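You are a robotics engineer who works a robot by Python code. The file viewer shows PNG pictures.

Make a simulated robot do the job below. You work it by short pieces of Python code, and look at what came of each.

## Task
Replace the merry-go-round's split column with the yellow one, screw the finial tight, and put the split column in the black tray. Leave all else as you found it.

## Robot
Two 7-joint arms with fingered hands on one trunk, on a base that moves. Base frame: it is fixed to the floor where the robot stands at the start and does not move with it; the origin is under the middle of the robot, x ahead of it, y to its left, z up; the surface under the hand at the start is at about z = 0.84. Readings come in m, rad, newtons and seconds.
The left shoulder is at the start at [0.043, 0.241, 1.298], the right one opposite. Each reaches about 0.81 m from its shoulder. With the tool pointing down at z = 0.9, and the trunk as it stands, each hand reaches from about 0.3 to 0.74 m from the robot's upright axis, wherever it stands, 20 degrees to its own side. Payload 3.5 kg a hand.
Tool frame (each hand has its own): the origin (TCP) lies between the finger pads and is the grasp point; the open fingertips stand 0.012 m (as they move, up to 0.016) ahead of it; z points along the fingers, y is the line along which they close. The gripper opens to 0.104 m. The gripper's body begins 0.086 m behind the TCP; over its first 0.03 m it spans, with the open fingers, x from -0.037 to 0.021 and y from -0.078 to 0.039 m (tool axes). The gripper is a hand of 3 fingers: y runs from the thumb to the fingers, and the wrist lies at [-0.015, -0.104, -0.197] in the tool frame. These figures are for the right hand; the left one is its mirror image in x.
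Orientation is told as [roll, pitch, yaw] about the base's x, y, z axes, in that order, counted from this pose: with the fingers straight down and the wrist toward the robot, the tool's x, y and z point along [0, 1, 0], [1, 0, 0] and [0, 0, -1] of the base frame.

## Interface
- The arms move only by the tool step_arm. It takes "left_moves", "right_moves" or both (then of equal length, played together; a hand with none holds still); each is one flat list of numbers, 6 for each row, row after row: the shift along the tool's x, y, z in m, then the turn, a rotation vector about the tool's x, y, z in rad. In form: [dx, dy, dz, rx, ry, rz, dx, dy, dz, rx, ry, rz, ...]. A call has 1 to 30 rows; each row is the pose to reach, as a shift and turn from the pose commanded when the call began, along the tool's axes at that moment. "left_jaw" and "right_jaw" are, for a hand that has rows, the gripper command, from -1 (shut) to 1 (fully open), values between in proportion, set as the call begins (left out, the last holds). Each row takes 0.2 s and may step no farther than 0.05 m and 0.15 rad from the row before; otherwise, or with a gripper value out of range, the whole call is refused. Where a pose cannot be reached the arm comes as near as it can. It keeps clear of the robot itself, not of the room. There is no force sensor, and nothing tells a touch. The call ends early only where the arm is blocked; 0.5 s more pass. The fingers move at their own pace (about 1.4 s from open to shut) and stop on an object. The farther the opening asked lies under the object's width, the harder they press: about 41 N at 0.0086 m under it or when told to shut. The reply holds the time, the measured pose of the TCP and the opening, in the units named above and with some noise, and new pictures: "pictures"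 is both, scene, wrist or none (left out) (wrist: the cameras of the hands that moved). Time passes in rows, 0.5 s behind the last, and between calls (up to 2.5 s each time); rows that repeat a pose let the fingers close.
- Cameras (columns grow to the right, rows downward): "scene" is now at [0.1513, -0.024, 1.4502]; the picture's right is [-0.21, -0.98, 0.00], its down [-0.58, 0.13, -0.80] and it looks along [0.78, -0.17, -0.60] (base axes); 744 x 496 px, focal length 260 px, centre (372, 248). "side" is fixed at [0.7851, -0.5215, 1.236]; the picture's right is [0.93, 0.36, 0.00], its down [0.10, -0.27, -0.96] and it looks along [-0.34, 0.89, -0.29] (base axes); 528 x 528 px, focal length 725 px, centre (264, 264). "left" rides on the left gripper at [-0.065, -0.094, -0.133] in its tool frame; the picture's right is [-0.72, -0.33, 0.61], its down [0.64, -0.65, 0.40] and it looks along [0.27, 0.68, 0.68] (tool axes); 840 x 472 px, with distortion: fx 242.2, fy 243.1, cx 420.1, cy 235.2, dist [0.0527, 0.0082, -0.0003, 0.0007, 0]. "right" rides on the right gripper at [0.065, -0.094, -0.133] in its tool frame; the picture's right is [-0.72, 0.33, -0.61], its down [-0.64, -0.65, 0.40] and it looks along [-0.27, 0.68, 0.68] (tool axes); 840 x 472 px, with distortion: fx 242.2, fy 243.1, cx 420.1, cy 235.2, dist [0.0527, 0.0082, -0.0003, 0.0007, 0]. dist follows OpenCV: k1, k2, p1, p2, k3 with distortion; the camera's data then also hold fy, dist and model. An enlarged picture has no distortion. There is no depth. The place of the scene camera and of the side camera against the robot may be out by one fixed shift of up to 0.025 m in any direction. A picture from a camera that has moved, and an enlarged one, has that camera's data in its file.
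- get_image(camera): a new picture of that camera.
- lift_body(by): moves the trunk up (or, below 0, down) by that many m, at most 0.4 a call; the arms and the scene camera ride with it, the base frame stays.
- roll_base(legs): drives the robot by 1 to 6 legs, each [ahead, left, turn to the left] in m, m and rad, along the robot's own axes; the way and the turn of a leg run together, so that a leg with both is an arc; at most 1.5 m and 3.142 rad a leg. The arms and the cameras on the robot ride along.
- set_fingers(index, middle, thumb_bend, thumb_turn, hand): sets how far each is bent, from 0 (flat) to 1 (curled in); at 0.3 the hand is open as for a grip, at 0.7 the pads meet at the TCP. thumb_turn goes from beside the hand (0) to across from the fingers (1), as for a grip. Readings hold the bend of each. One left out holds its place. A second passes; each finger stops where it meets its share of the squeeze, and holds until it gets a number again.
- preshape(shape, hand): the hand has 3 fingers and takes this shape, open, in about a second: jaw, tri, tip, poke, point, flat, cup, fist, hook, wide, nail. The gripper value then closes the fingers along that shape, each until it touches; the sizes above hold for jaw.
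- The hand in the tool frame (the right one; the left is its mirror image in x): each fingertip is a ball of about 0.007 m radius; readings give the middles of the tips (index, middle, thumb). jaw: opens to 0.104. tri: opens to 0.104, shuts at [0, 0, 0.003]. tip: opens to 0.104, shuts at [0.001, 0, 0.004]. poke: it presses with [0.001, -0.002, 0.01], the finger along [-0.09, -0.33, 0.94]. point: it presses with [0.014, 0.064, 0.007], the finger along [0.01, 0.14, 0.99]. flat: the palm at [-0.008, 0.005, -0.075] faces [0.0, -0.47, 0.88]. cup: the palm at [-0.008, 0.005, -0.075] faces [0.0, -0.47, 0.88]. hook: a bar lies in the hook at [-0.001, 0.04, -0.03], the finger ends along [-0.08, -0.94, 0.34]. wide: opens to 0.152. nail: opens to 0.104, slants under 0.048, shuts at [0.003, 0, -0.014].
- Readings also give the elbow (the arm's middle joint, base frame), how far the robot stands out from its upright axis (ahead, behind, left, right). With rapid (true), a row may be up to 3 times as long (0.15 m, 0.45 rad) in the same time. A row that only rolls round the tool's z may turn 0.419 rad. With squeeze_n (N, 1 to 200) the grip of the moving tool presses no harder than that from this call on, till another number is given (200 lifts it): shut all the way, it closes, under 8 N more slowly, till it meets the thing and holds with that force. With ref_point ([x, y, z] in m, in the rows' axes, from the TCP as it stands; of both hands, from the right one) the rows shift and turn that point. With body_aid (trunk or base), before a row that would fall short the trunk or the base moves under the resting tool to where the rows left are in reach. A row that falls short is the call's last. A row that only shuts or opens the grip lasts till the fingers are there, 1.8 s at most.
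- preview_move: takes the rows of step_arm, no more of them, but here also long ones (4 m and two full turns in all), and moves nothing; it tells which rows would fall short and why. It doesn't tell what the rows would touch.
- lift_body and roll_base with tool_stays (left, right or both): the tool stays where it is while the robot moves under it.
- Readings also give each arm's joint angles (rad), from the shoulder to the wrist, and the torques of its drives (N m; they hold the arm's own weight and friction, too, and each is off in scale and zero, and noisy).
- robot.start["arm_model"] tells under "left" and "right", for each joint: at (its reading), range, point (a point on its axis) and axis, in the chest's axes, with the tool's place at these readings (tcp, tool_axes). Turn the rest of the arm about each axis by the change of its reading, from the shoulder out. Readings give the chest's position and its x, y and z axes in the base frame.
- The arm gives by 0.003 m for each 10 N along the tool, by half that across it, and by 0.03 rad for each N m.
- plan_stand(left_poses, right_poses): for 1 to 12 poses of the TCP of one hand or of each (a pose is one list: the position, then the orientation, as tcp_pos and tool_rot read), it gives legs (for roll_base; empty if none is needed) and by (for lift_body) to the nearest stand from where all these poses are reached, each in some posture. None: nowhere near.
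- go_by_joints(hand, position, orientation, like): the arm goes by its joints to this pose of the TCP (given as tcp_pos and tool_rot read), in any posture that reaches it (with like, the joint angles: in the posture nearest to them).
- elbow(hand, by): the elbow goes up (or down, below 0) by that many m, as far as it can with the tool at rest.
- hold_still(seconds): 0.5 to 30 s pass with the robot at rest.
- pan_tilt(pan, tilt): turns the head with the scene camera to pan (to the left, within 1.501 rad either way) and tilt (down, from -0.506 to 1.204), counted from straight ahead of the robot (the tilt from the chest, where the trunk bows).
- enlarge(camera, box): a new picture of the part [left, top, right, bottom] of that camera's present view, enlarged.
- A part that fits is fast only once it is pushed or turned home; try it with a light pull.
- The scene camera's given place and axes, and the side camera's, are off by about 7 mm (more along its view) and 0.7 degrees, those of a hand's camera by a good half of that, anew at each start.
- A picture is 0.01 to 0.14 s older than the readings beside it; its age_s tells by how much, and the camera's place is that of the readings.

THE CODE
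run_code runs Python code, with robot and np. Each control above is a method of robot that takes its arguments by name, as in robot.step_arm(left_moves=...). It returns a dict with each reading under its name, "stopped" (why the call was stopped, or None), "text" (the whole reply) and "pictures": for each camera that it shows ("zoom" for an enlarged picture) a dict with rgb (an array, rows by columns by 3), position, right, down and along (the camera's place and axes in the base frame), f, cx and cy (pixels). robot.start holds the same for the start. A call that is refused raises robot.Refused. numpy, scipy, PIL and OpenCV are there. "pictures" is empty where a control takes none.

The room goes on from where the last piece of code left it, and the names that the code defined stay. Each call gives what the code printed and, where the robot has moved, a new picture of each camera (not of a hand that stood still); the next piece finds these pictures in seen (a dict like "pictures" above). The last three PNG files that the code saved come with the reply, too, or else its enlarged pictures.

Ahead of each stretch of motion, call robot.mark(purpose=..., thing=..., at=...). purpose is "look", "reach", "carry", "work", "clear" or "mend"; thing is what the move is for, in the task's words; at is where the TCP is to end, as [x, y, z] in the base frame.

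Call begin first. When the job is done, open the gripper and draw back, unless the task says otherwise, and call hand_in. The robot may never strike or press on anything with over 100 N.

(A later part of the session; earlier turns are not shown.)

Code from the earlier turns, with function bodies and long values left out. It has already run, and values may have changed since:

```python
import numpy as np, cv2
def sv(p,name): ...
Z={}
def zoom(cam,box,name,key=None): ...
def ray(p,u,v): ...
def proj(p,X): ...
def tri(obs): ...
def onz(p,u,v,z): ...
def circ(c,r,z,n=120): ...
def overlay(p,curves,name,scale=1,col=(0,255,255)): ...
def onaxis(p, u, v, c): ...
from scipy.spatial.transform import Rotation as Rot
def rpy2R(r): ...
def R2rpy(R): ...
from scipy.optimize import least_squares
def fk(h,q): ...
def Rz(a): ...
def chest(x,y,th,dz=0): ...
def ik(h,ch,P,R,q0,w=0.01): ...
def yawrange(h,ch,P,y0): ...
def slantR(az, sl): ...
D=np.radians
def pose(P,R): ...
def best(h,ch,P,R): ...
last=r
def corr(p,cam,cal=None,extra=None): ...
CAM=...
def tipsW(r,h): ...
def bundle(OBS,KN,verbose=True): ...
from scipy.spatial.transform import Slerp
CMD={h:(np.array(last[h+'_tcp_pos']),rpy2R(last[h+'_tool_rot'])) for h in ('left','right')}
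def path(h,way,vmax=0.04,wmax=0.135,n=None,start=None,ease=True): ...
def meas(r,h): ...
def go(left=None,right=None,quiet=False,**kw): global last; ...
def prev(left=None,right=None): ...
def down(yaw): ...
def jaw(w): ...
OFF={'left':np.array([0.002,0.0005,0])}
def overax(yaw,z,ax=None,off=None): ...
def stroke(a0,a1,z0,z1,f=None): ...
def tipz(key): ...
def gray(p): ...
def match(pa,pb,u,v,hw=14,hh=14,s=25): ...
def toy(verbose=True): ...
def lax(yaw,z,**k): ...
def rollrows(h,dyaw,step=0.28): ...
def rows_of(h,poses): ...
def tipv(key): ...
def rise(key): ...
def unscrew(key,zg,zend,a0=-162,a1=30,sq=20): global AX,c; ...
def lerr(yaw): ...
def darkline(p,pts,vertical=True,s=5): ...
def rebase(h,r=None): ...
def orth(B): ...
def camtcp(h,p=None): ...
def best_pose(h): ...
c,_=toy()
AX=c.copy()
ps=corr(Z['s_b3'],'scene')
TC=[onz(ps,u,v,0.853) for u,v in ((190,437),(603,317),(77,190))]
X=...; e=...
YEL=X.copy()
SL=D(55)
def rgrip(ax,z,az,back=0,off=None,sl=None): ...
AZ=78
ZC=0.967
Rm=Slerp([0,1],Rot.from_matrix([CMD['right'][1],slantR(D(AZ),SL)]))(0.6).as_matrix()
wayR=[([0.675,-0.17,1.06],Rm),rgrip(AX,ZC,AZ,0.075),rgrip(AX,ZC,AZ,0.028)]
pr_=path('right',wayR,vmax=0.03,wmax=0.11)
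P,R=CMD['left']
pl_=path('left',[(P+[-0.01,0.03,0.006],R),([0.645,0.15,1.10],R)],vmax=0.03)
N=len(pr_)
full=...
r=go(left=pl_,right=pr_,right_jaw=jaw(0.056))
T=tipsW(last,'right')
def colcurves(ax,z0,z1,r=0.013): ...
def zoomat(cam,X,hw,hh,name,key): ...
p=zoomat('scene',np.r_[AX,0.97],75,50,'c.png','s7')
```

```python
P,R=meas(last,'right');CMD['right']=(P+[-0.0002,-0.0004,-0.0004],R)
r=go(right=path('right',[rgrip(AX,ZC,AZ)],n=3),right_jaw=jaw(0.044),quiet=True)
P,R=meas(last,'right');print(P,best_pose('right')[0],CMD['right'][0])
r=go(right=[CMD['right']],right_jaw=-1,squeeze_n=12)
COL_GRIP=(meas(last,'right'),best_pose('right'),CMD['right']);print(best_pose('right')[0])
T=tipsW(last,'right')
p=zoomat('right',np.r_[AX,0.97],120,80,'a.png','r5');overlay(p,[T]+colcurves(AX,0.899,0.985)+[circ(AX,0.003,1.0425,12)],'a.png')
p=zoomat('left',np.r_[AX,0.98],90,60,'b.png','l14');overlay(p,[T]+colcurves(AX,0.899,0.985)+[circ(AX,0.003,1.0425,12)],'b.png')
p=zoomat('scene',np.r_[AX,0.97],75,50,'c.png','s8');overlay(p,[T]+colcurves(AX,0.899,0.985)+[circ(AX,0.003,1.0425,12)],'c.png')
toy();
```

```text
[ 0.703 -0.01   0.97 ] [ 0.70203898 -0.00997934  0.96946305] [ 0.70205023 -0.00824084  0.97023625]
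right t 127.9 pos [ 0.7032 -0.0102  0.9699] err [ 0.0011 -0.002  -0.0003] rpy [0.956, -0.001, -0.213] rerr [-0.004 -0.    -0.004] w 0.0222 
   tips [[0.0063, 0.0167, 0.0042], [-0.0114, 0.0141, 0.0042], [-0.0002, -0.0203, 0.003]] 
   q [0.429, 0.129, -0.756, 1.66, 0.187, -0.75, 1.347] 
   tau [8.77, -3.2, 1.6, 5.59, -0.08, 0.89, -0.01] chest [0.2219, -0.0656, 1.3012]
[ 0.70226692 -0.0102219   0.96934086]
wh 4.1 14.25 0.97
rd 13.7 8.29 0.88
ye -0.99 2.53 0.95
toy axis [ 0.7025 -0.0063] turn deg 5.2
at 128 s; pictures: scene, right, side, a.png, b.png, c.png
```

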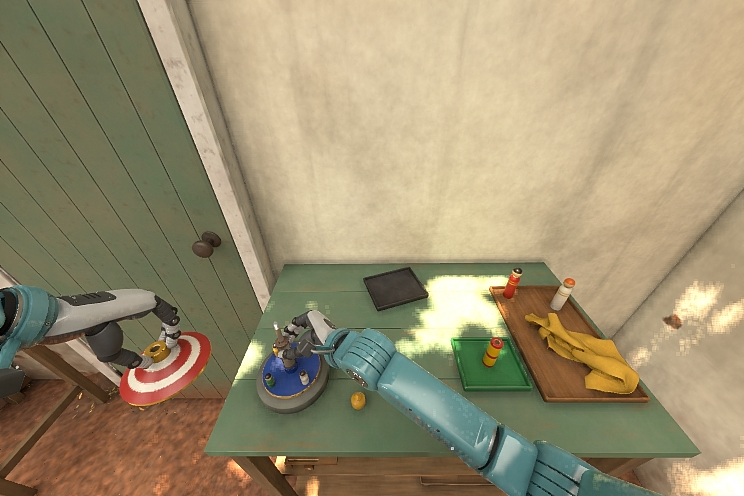

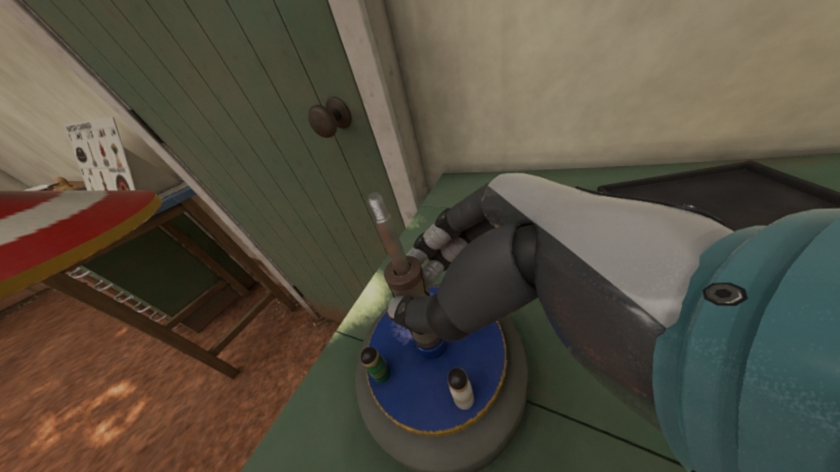

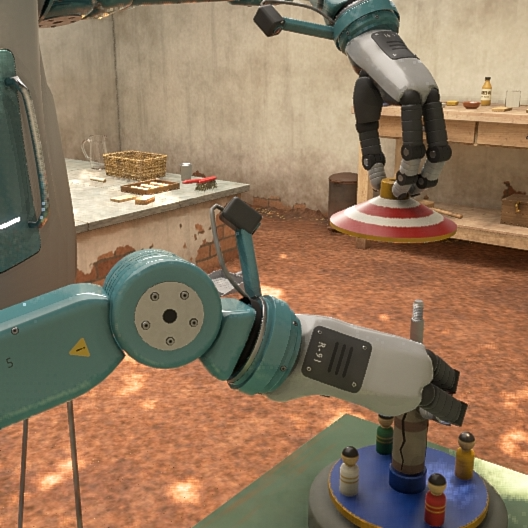

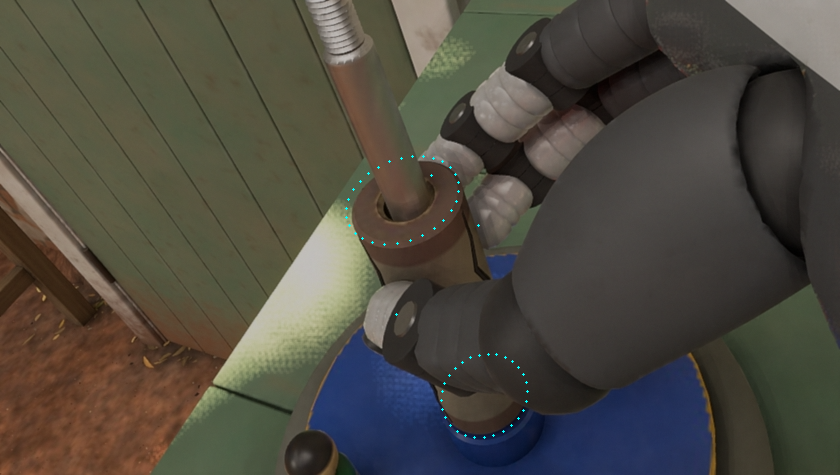

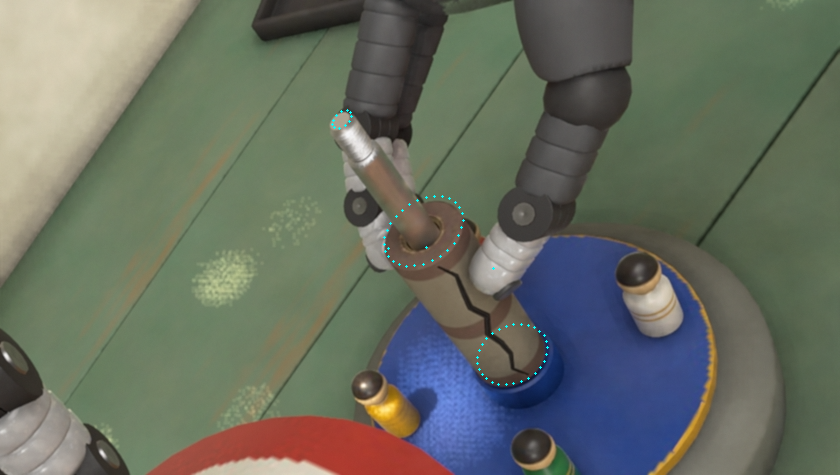

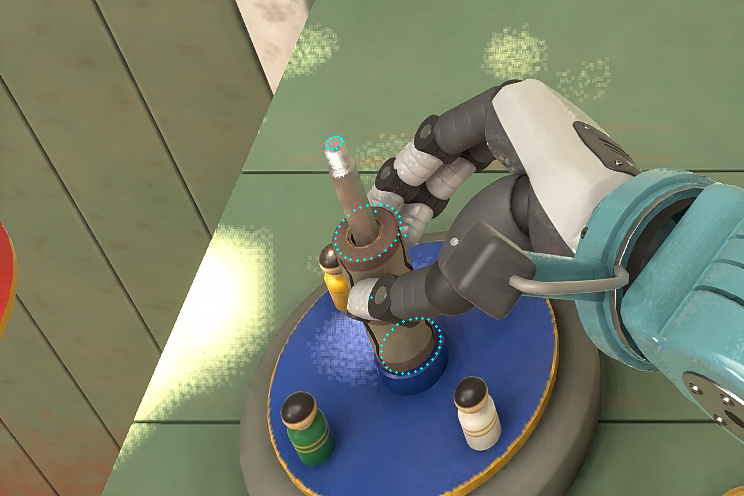

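```python
robot.mark(purpose='carry',thing='split column',at=[0.895,-0.32,0.915])
P,R=CMD['right']
r=go(right=path('right',[(P+[-0.0006,0.0008,0.162],R)],vmax=0.017))
COL_UP=(meas(last,'right'),best_pose('right'),CMD['right']);print(best_pose('right')[0])
T=tipsW(last,'right');cv=[T]+colcurves(AX,1.061,1.147)+[circ(AX,0.003,1.0425,12)]
p=zoomat('side',np.r_[AX,1.07],80,80,'a.png','d11');overlay(p,cv,'a.png')
p=zoomat('left',np.r_[AX,1.09],120,80,'b.png','l15');overlay(p,cv,'b.png')
p=zoomat('right',np.r_[AX,1.1],120,80,'c.png','r6');overlay(p,cv,'c.png')
toy();
```

```text
right t 130.6 pos [ 0.7001 -0.0101  1.132 ] err [-0.0014 -0.0027 -0.0002] rpy [0.956, -0.001, -0.213] rerr [-0.004 -0.    -0.004] w 0.0208 
   tips [[0.0061, 0.016, 0.0026], [-0.0115, 0.013, 0.0024], [0.0006, -0.0185, 0.0023]] 
   q [0.791, 0.202, -0.834, 1.948, 0.342, -1.196, 1.6] 
   tau [10.61, -1.83, 3.95, 4.04, -0.33, 0.8, -0.03] chest [0.2212, -0.0654, 1.302]
[ 0.70004947 -0.01037466  1.13304152]
wh 4.08 14.22 0.96
rd 13.77 8.31 0.88
ye -1.07 2.46 0.94
toy axis [ 0.7025 -0.0063] turn deg 5.2
at 131 s; pictures: scene, right, side, a.png, b.png, c.png
```

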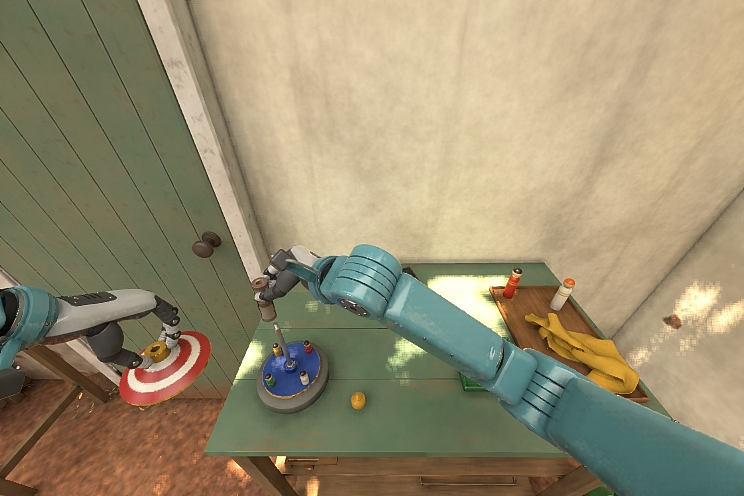

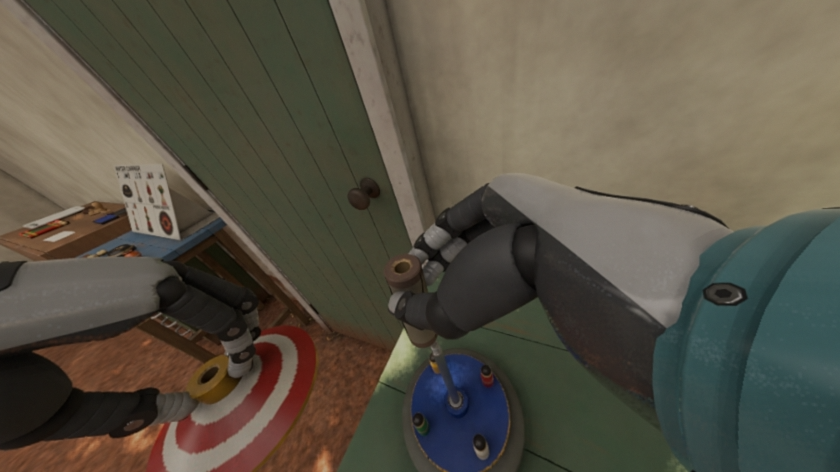

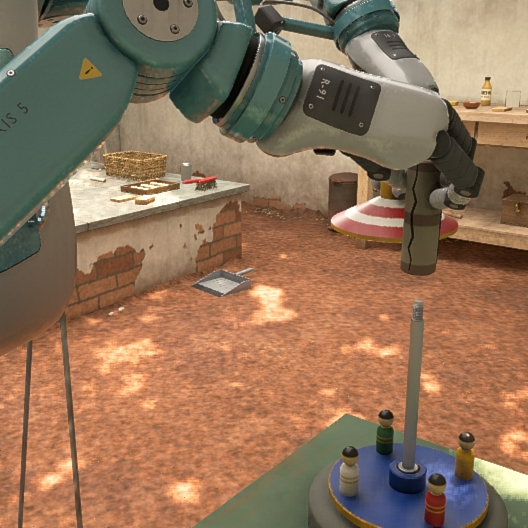

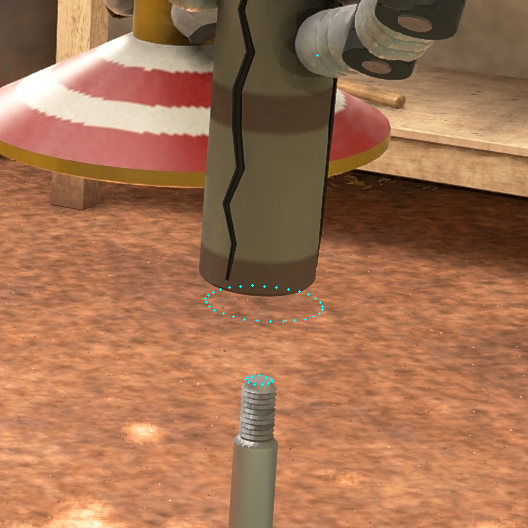

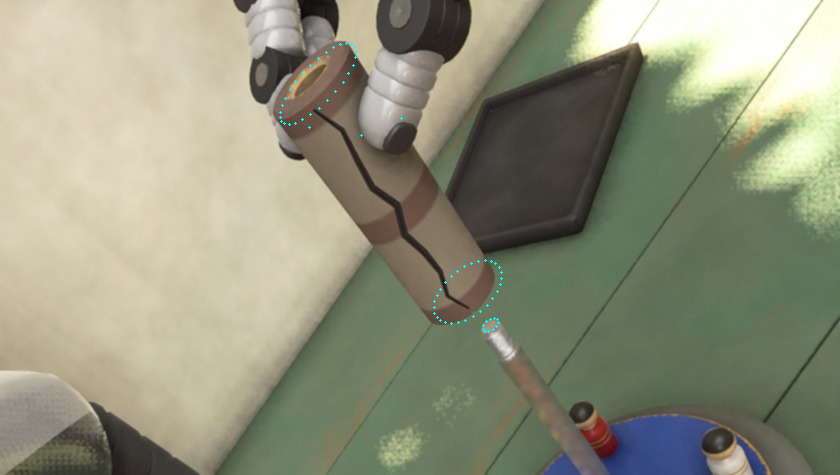

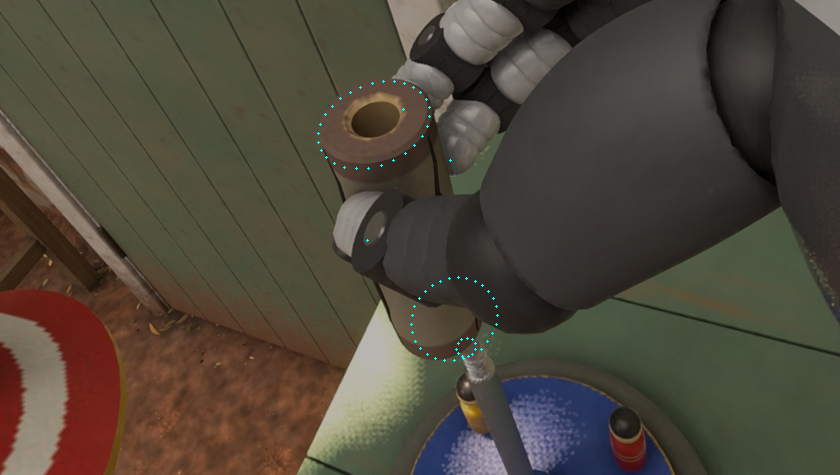

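```python
LC=0.0855;RCOL=0.013
def fitcol(top,side,bot,x0,L=LC,rad=RCOL):
    def un(x):
        a=np.array([x[3],x[4],1.]);a/=np.linalg.norm(a);return x[:3],a
    def f(x):
        t,a=un(x);res=[]
        for p,u,v in top:
            o,d=ray(p,u,v);res+=list(np.cross(t-o,d))
        for p,u,v in side:
            o,d=ray(p,u,v);n=np.cross(d,a);n/=np.linalg.norm(n);res.append(abs((t-o)@n)-rad)
        for p,u,v in bot:
            o,d=ray(p,u,v);b=t-L*a;X=o+d*((b-o)@a)/(d@a);res.append((np.linalg.norm(X-b)-(rad-0.0005))*max(abs(d@a),0.3))
        return np.array(res)*1000
    s=least_squares(f,np.r_[x0,0,0],x_scale=[.001]*3+[.01]*2);t,a=un(s.x)
    print('top',np.round(t,4),'bottom',np.round(t-L*a,4),'lean deg (x,y)',np.round(np.degrees(a[:2]),2),'res',np.round(s.fun,1));return t,a
def ccurves(t,a,L=LC,rad=RCOL):
    e=np.cross(a,[1,0,0]);e/=np.linalg.norm(e);g=np.cross(a,e);th=np.linspace(0,2*np.pi,30)
    ring=rad*(np.outer(np.cos(th),e)+np.outer(np.sin(th),g));return [t+ring,t-L*a+ring]
pd,pl,pr=corr(Z['d11'],'side'),corr(Z['l15'],'left'),corr(Z['r6'],'right')
t,a=fitcol([(pr,376,119),(pl,312,79)],[(pd,217,20),(pd,200,262),(pd,331,85),(pd,318,262),(pl,294,140),(pl,425,313),(pl,424,160),(pl,491,264),(pr,336,180),(pr,397,332)],[(pd,256,295),(pl,470,316),(pr,440,361)],[0.70,-0.006,1.148])
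P,R=meas(last,'right');print('in tool: top',np.round(R.T@(t-P),4),'axis',np.round(R.T@a,4))
overlay(pd,ccurves(t,a),'a.png');overlay(pl,ccurves(t,a),'b.png');overlay(pr,ccurves(t,a),'c.png')
```

```text
top [ 0.7022 -0.0067  1.1495] bottom [ 0.7003 -0.0021  1.0642] lean deg (x,y) [ 1.27 -3.04] res [-0.9  0.8 -0.5  0.7  0.4  0.6  0.4  0.3 -0.8 -0.2  0.7  0.4 -0.7 -0.2
 -0.7 -1.  -1.8 -0.   0.3]
in tool: top [ 0.0165  0.0014 -0.007 ] axis [ 0.7883  0.0338 -0.6144]
at 131 s; pictures: a.png, b.png, c.png
```

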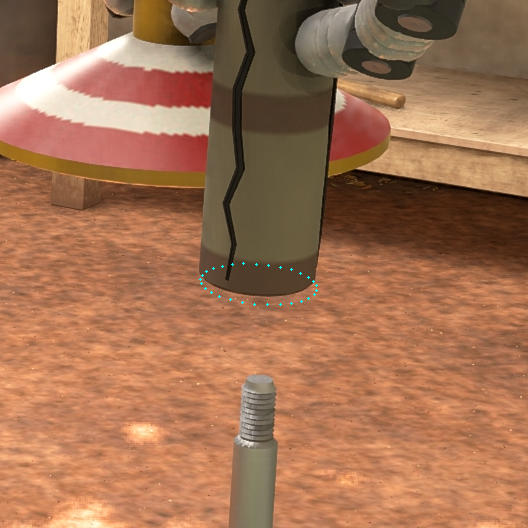

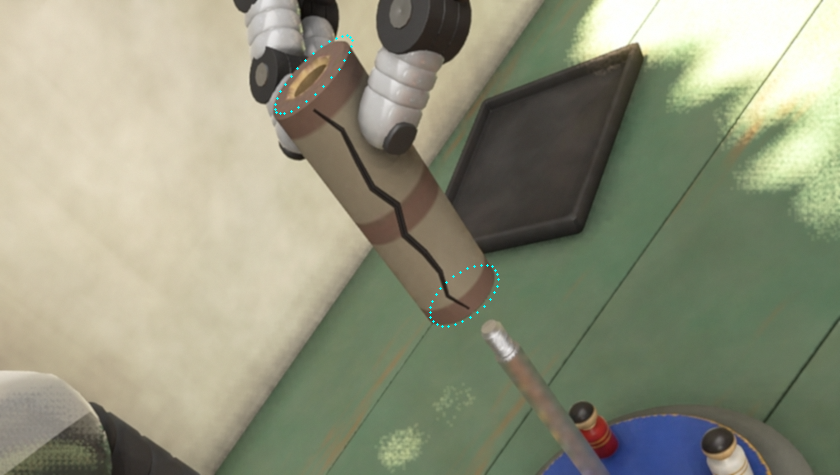

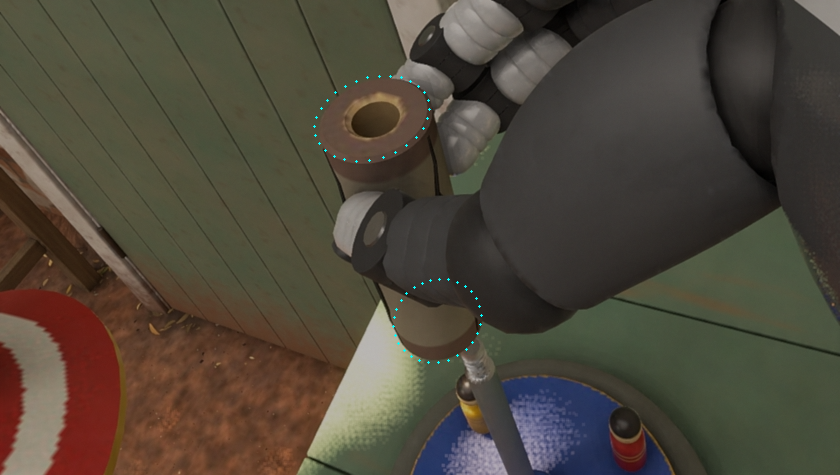

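```python
LC=0.084
def upright(a_tool,az,sl=None):
    R=slantR(D(az),sl or SL);aw=R@a_tool;v=np.cross(aw,[0,0,1.]);s=np.linalg.norm(v)
    return Rot.from_rotvec(v/s*np.arcsin(s)).as_matrix()@R
def colpose(b_tool,a_tool,xy,zb,az):
    R=upright(a_tool,az);return np.array([xy[0],xy[1],zb])-R@b_tool,R
a_t=R.T@a;b_t=R.T@(t-LC*a-P)
rebase('right')
TR=np.array([0.897,-0.327])
way=[colpose(b_t,a_t,[0.735,-0.075],1.06,66),colpose(b_t,a_t,[0.86,-0.27],0.955,34),colpose(b_t,a_t,TR,0.89,25),colpose(b_t,a_t,TR,0.859,25)]
pa=path('right',way,vmax=0.036,wmax=0.11);print(len(pa));pv=prev(right=pa)
if 'every row' in pv['text']:
    r=go(right=pa);print(best_pose('right')[0])
    P,R=meas(last,'right');t=P+R@(b_t+LC*a_t);a=R@a_t
    p=zoomat('scene',t-0.04*a,54,36,'a.png','s9');overlay(p,ccurves(t,a,LC),'a.png')
    p=zoomat('left',t-0.04*a,70,40,'b.png','l16');overlay(p,ccurves(t,a,LC),'b.png')
    p=zoomat('right',t-0.03*a,120,80,'c.png','r7');overlay(p,ccurves(t,a,LC),'c.png')
```

```text
14
every row is in reach
right fingertips at the last pose, as now bent (base frame): [[0.906, -0.339, 0.93], [0.895, -0.341, 0.917], [0.887, -0.309, 0.926]]
right t 133.8 pos [ 0.8934 -0.327   0.9271] err [0.0009 0.0013 0.0015] rpy [0.908, -0.031, -1.13] rerr [0.002 0.002 0.004] w 0.0192 
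   tips [[0.0061, 0.0156, 0.0036], [-0.011, 0.0142, 0.0035], [0.0004, -0.0183, 0.0027]] 
   q [0.728, 0.195, -0.553, 0.974, -0.393, -0.714, 2.15] 
   tau [13.06, 0.31, 1.96, 5.41, -0.59, 0.44, -0.02] chest [0.2208, -0.0649, 1.3013]
[ 0.89347759 -0.32562615  0.92736789]
at 134 s; pictures: scene, right, side, a.png, b.png, c.png
```

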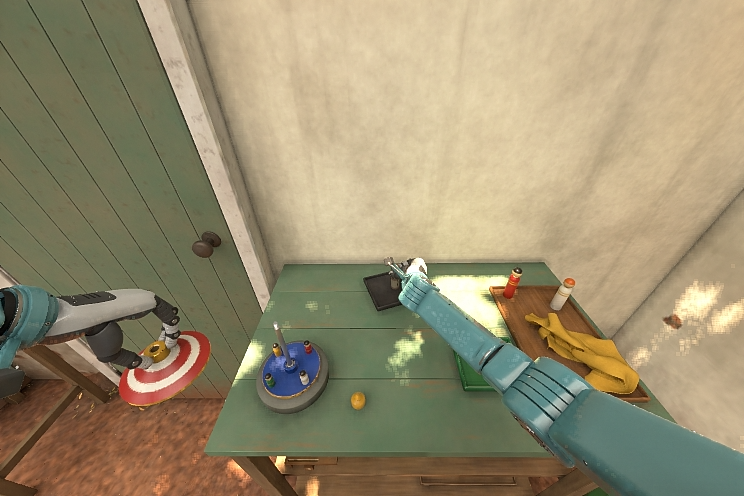

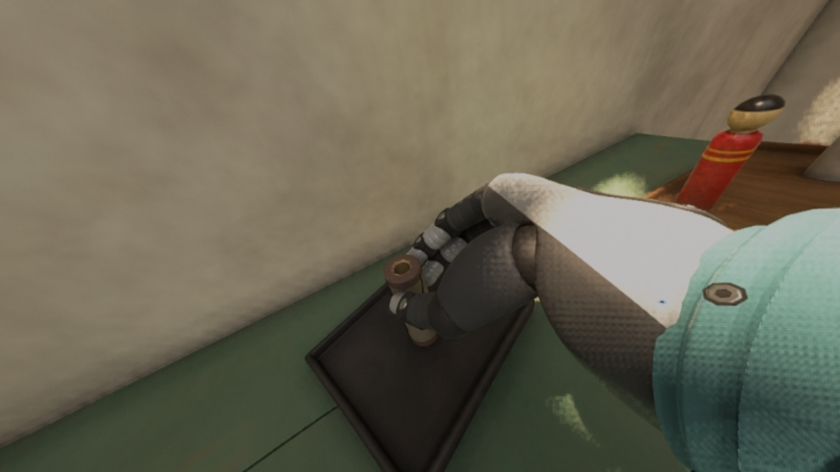

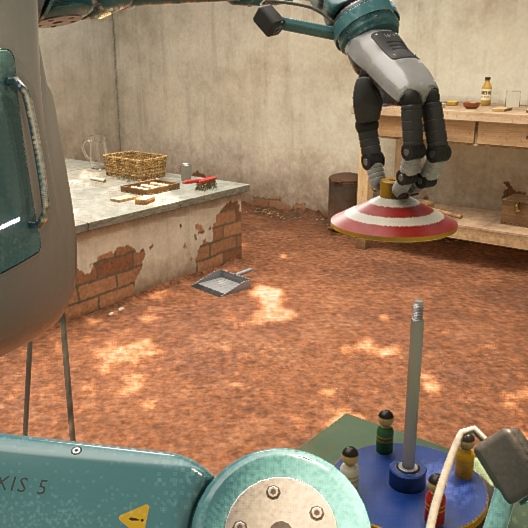

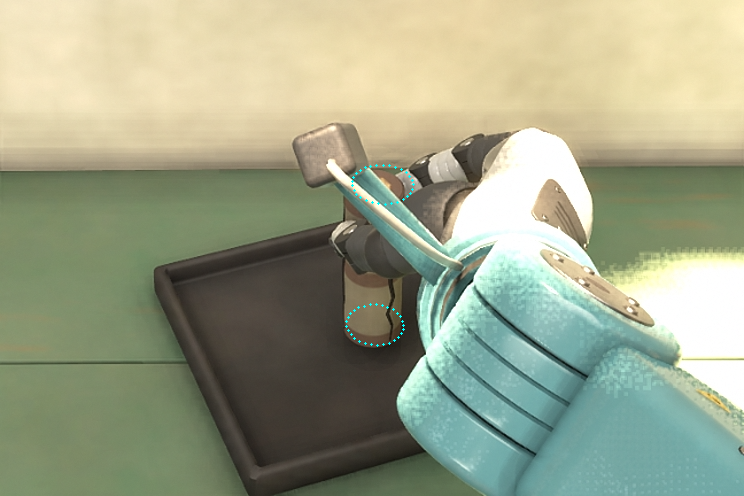

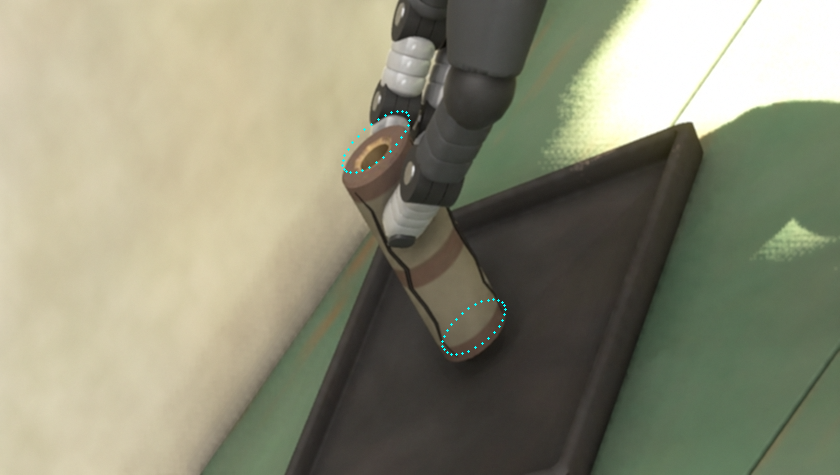

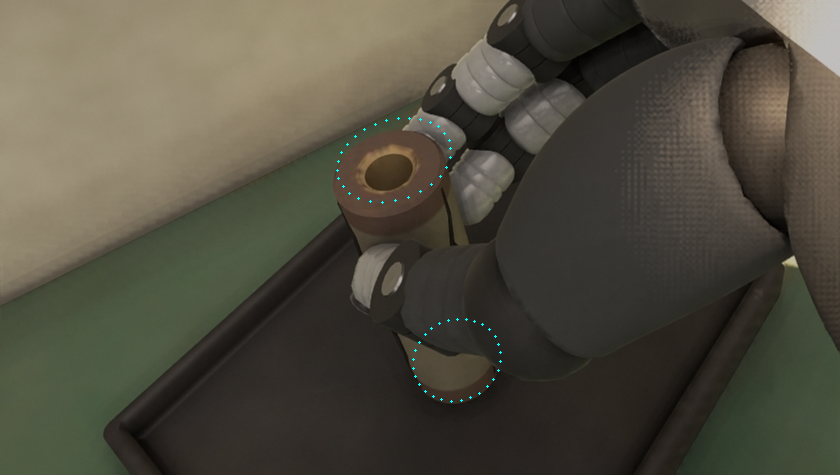

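```python
P,R=CMD['right']
r=go(right=path('right',[(P+[0,0,-0.0155],R)],n=4));print(best_pose('right')[0])
P,R=meas(last,'right');t=P+R@(b_t+LC*a_t);a=R@a_t
p=robot.enlarge(camera='right',box=[291,222,531,382])['pictures']['zoom']
p=zoomat('left',t-0.04*a,70,40,'b.png','l17')
p=zoomat('right',t-0.03*a,120,80,'c.png','r8')
print(match(Z['r7'],Z['r8'],388,172,30,25),Z['r7']['cx'],Z['r8']['cx'],Z['r7']['cy'],Z['r8']['cy'])
```

```text
right t 135.1 pos [ 0.8947 -0.3275  0.9161] err [0.0022 0.0008 0.006 ] rpy [0.911, -0.034, -1.129] rerr [ 0.001 -0.002  0.005] w 0.0196 
   tips [[0.0061, 0.0156, 0.0036], [-0.01, 0.0139, 0.003], [0.0006, -0.0187, 0.002]] 
   q [0.74, 0.187, -0.581, 0.902, -0.435, -0.668, 2.22] 
   tau [11.25, 0.2, 0.95, 3.26, -0.08, 0.29, -0.17] chest [0.2205, -0.0648, 1.3016]
[ 0.89377327 -0.32688525  0.91477444]
(np.float64(396.3197568953037), np.float64(175.09304834902287), np.float32(0.9871221)) 443.7 452.4 72.5 78.5
at 135 s; pictures: scene, right, side, b.png, c.png
```

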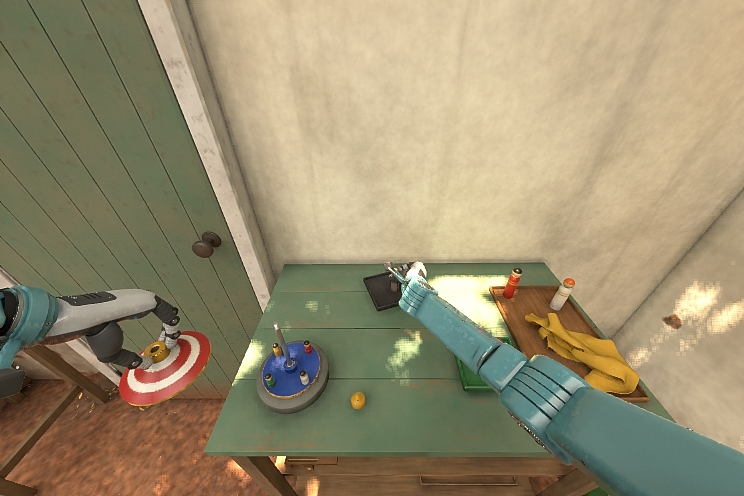

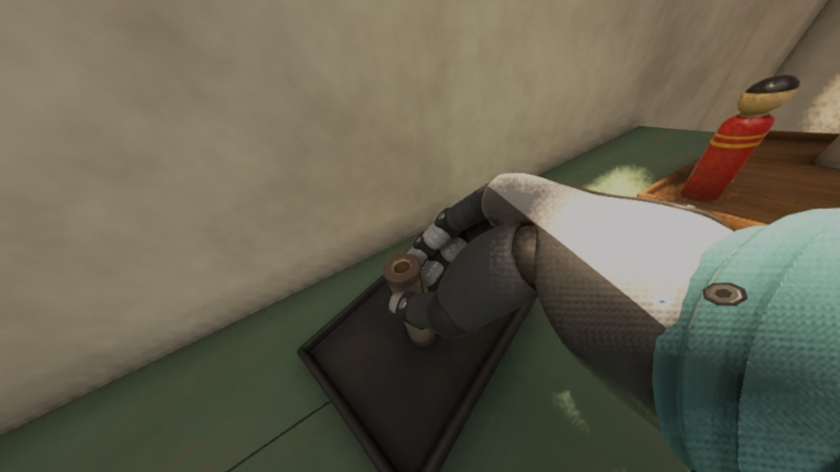

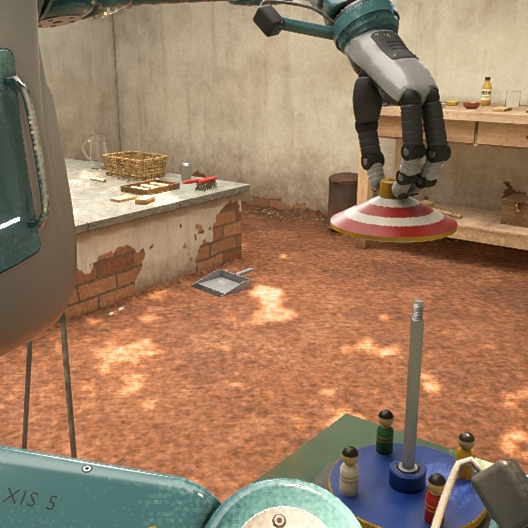

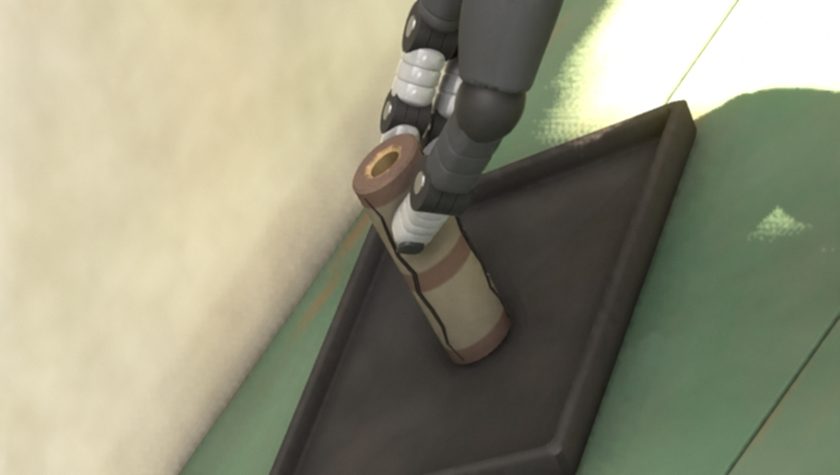

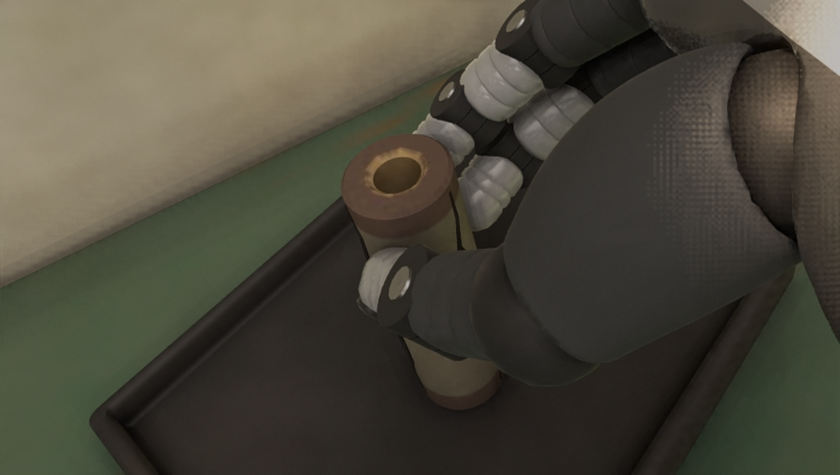

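```python
robot.mark(purpose='clear',thing='split column',at=[0.85,-0.345,0.955])
P,R=CMD['right']
r=go(right=[CMD['right']],right_jaw=jaw(0.056),quiet=True)
print(meas(last,'right')[0],best_pose('right')[0],CMD['right'][0])
CMD['right']=(best_pose('right')[0],meas(last,'right')[1]);P,R=CMD['right']
OFF['right']=np.array([-0.0022,0,0.0024]);AY=20;ZY=0.910
Pg,Rg=rgrip(YEL,ZY,AY)
way=[(P-0.035*R[:,2],R),(P-0.075*R[:,2]+[0,0,0.02],R),([0.68,-0.425,1.005],Rg),(Pg-0.02*Rg[:,2]+[0,0,0.06],Rg),(Pg-0.02*Rg[:,2]+[0,0,0.022],Rg)]
pa=path('right',way,vmax=0.034);print(len(pa));pv=prev(right=pa)
if 'every row' in pv['text']:
    robot.mark(purpose='reach',thing='yellow column',at=[float(x) for x in Pg])
    r=go(right=pa);print(best_pose('right')[0],CMD['right'][0])
    T=tipsW(last,'right');cv=[T]+colcurves(YEL,0.844,0.928)
    p=zoomat('scene',np.r_[TR,0.88],54,36,'a.png','s10')
    p=zoomat('scene',YEL,75,50,'b.png','s11');overlay(p,cv,'b.png')
    p=zoomat('right',YEL,120,80,'c.png','r9');overlay(p,cv,'c.png')
```

```text
[ 0.8938 -0.3271  0.9138] [ 0.89334894 -0.3270531   0.91285878] [ 0.89248615 -0.32826102  0.91014997]
13
every row is in reach
right fingertips at the last pose, as now bent (base frame): [[0.607, -0.492, 0.948], [0.597, -0.496, 0.934], [0.579, -0.427, 0.943]]
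right t 139.7 pos [ 0.5883 -0.4622  0.9452] err [-0.0005 -0.     -0.0015] rpy [0.958, -0.004, -1.225] rerr [-0.004  0.    -0.003] w 0.0546 
   tips [[0.0053, 0.0353, 0.0041], [-0.0112, 0.0355, 0.0033], [0.0007, -0.0357, 0.0032]] 
   q [-0.463, 0.775, -0.07, 2.166, -0.412, -0.845, 2.431] 
   tau [1.8, 5.48, 3.48, 3.94, -0.55, 0.35, -0.02] chest [0.2206, -0.0648, 1.3017]
[ 0.58787955 -0.46166457  0.94525142] [ 0.58883957 -0.46218103  0.94665025]
at 140 s; pictures: scene, right, side, a.png, b.png, c.png
```

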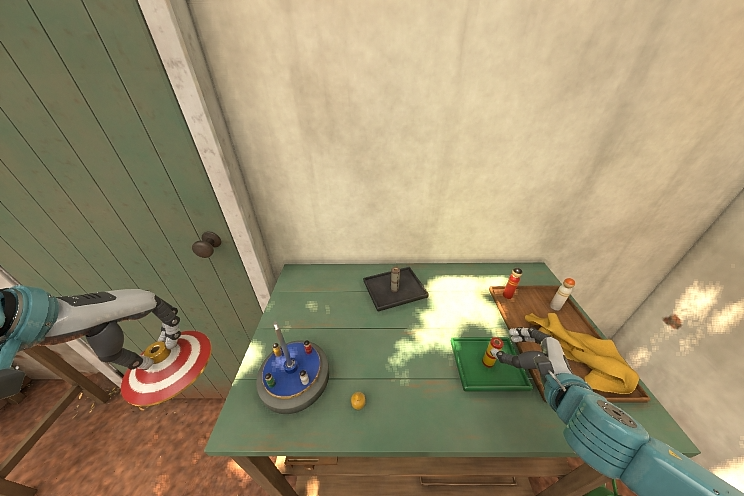

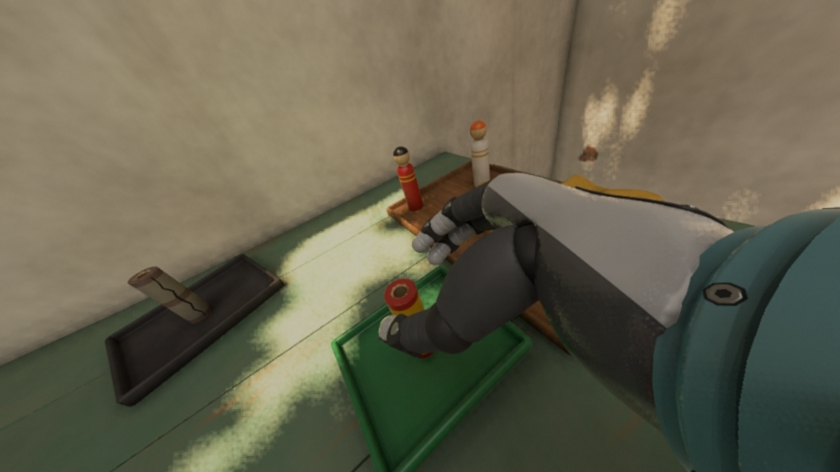

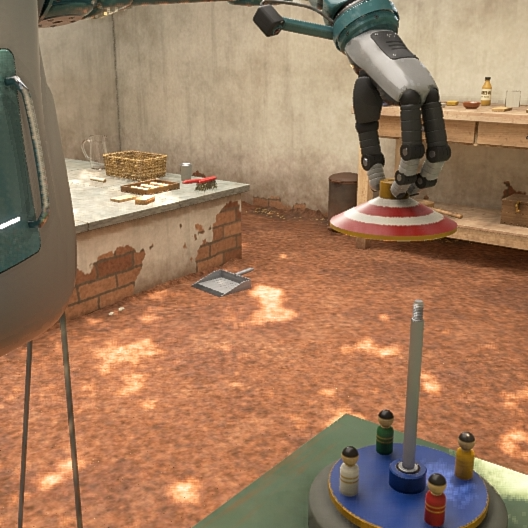

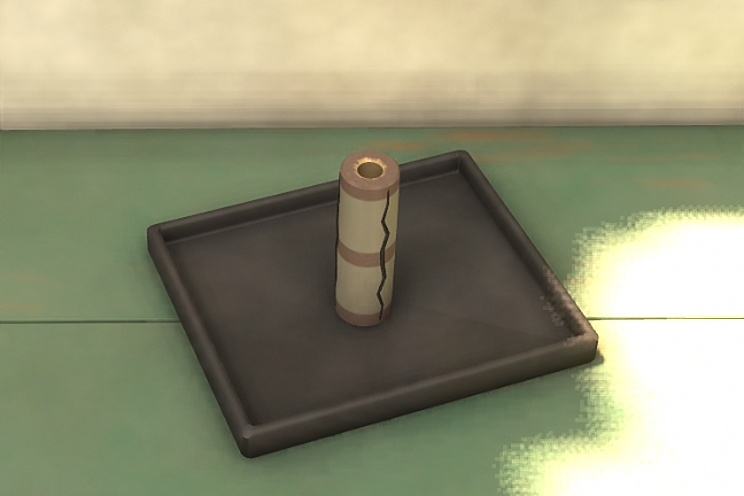

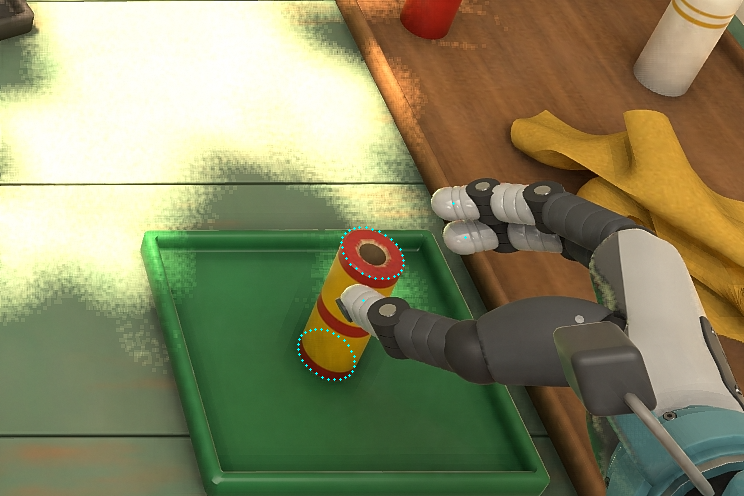

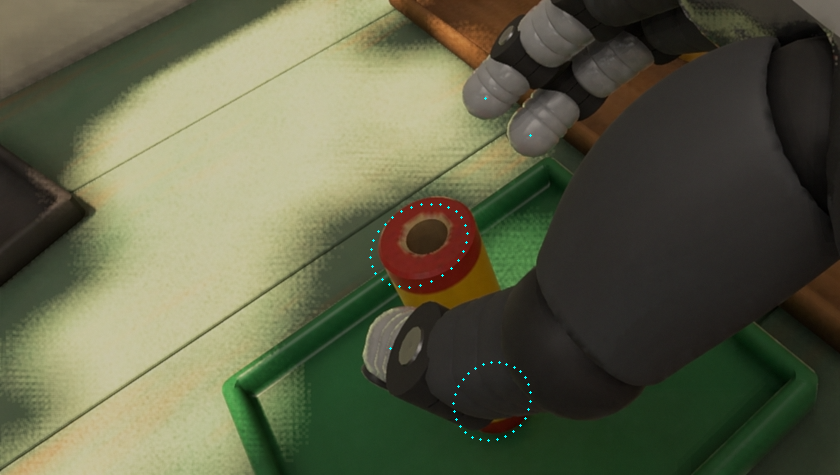

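```python
P,R=meas(last,'right');CMD['right']=(best_pose('right')[0],R)
Pg,Rg=rgrip(YEL,ZY,AY);Pg=Pg+0.0008*Rg[:,1]
r=go(right=path('right',[(Pg,Rg)],n=4),right_jaw=jaw(0.040));print(best_pose('right')[0],CMD['right'][0])
T=tipsW(last,'right');cv=[T]+colcurves(YEL,0.844,0.928)
p=zoomat('scene',YEL-[0,0,0.02],48,32,'b.png','s12');overlay(p,cv,'b.png')
p=zoom('right',[340,215,490,365],'c.png','r10');overlay(corr(p,'right'),cv,'c.png')
def rawpx(p,u,v,cam='right'):
    x=(u-p['cx'])/p['f'];y=(v-p['cy'])/p['f'];return np.round([420.1+242.2*x,235.2+243.1*y],1)
print('split top',rawpx(Z['r5'],406,202),rawpx(Z['r6'],376,119),rawpx(Z['r7'],388,172))
```

```text
right t 141.0 pos [ 0.6045 -0.4568  0.9137] err [-0.      0.0005  0.0005] rpy [0.956, -0.004, -1.225] rerr [-0.005  0.002 -0.003] w 0.0369 
   tips [[0.006, 0.0248, 0.0041], [-0.0105, 0.0283, 0.0037], [0.0002, -0.0228, 0.0021]] 
   q [-0.36, 0.702, -0.148, 2.025, -0.473, -0.782, 2.433] 
   tau [1.58, 5.68, 3.25, 4.77, -0.62, 0.23, 0.0] chest [0.2207, -0.0649, 1.3015]
[ 0.60487529 -0.45582247  0.91194759] [ 0.6045082  -0.45732945  0.91317872]
c.png 3.22 times; it has an f, cx and cy of its own (475, 840, 3) {'position': [0.5066, -0.3909, 1.0403], 'right': [-0.7512, -0.6173, -0.2336], 'down': [-0.2564, 0.5991, -0.7586], 'along': [0.6082, -0.5099, -0.6083], 'f': 779.0, 'cx': 436.2, 'cy': 64.7, 'age_s': 0.031}
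split top [401.8 269.4] [402.5 267.4] [401.6 268.3]
at 141 s; pictures: scene, right, side, b.png, c.png
```

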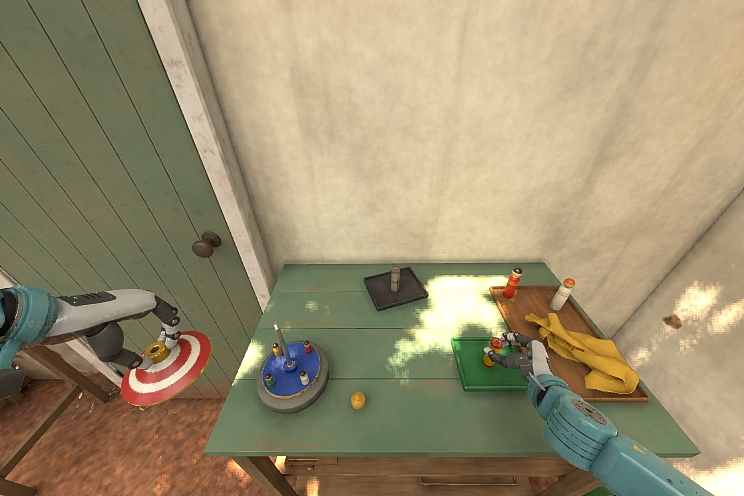

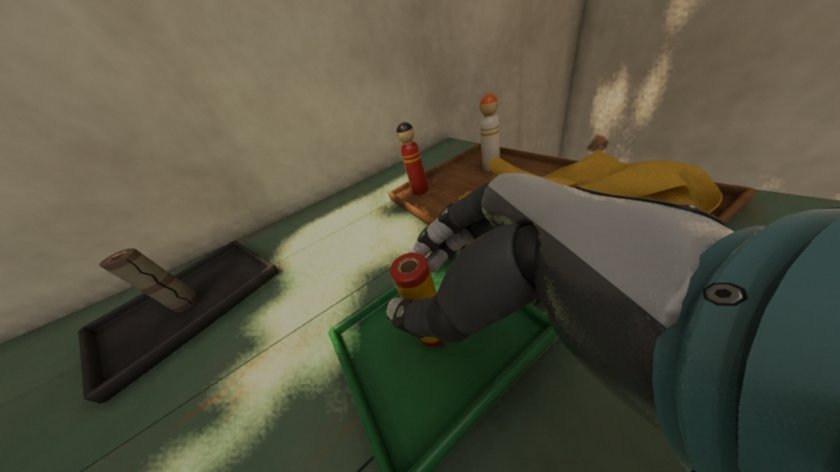

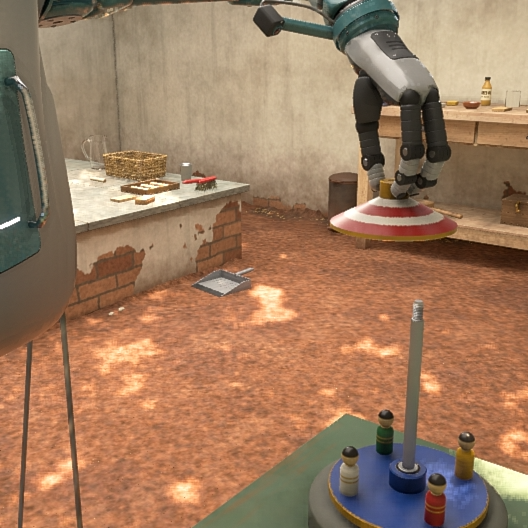

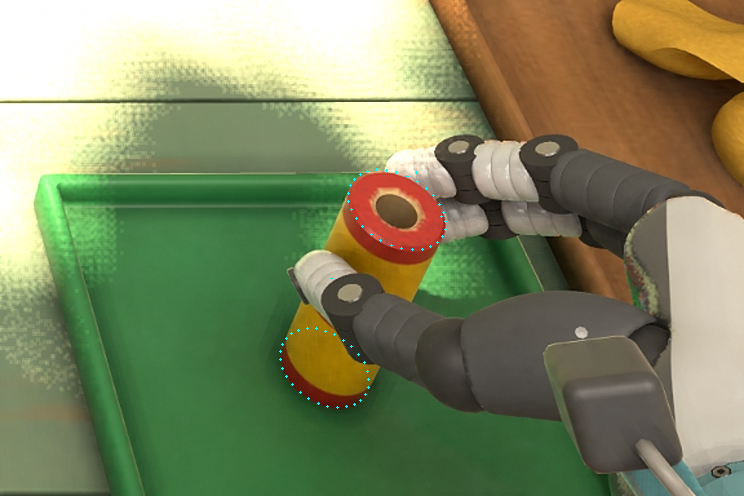

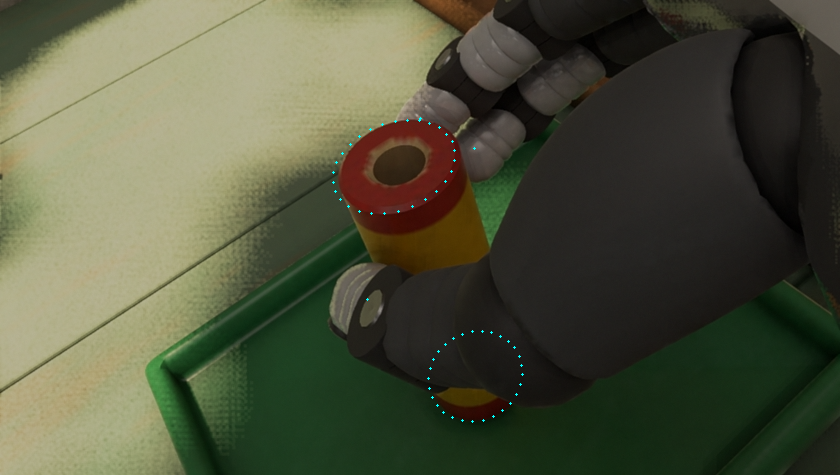

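```python
r=go(right=[CMD['right']],right_jaw=-1,squeeze_n=12)
p=zoom('right',[340,215,490,365],'c.png','r11')
robot.mark(purpose='carry',thing='yellow column',at=[0.702,-0.008,0.969])
P,R=CMD['right']
Pa,Ra=rgrip(AX,ZY-0.844+1.060,AZ)
way=[(P+[0,0,0.04],R),(P+[0.005,0.02,0.12],R),rgrip([0.655,-0.24],1.12,48),rgrip(AX+[-0.006,-0.04],1.135,74),(Pa,Ra)]
pa=path('right',way,vmax=0.036,wmax=0.11);print(len(pa));pv=prev(right=pa)
if 'every row' in pv['text']:
    r=go(right=pa);print(best_pose('right')[0],CMD['right'][0])
    T=tipsW(last,'right');cv=colcurves(AX,1.060,1.144)+[circ(AX,0.003,1.0425,12)]
    p=zoomat('side',np.r_[AX,1.08],80,80,'a.png','d12');overlay(p,cv,'a.png')
    p=zoomat('left',np.r_[AX,1.09],120,80,'b.png','l18');overlay(p,cv,'b.png')
    p=zoomat('scene',np.r_[AX,1.085],54,36,'c.png','s13');overlay(p,cv,'c.png')
```

```text
right t 142.3 pos [ 0.6042 -0.4567  0.9139] err [-0.0003  0.0006  0.0007] rpy [0.956, -0.004, -1.225] rerr [-0.005  0.002 -0.003] w 0.0181 
   tips [[0.0061, 0.0137, 0.004], [-0.0107, 0.018, 0.0044], [0.0007, -0.0169, 0.003]] 
   q [-0.36, 0.702, -0.148, 2.026, -0.473, -0.784, 2.433] 
   tau [1.7, 6.03, 3.22, 4.58, -0.66, 0.32, 0.0] chest [0.2207, -0.0649, 1.3015]
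c.png 3.22 times; it has an f, cx and cy of its own (475, 840, 3) {'position': [0.5064, -0.3907, 1.0405], 'right': [-0.7515, -0.617, -0.2333], 'down': [-0.2564, 0.5991, -0.7586], 'along': [0.6078, -0.5103, -0.6084], 'f': 779.0, 'cx': 436.2, 'cy': 64.7, 'age_s': 0.036}
18
every row is in reach
right fingertips at the last pose, as now bent (base frame): [[0.718, -0.003, 1.132], [0.72, -0.013, 1.118], [0.686, -0.001, 1.127]]
right t 146.3 pos [ 0.7033 -0.0072  1.1281] err [ 0.001  -0.0002 -0.0011] rpy [0.957, 0.001, -0.215] rerr [-0.003  0.002 -0.006] w 0.0181 
   tips [[0.0052, 0.0137, 0.0043], [-0.0113, 0.017, 0.0024], [0.001, -0.0156, 0.0036]] 
   q [0.812, 0.222, -0.871, 1.934, 0.34, -1.169, 1.639] 
   tau [10.78, -2.23, 3.84, 3.94, -0.51, 0.89, 0.02] chest [0.2209, -0.0647, 1.3017]
[ 0.70211056 -0.00796802  1.12817409] [ 0.70232105 -0.00696674  1.12917872]
at 146 s; pictures: scene, right, side, a.png, b.png, c.png
```

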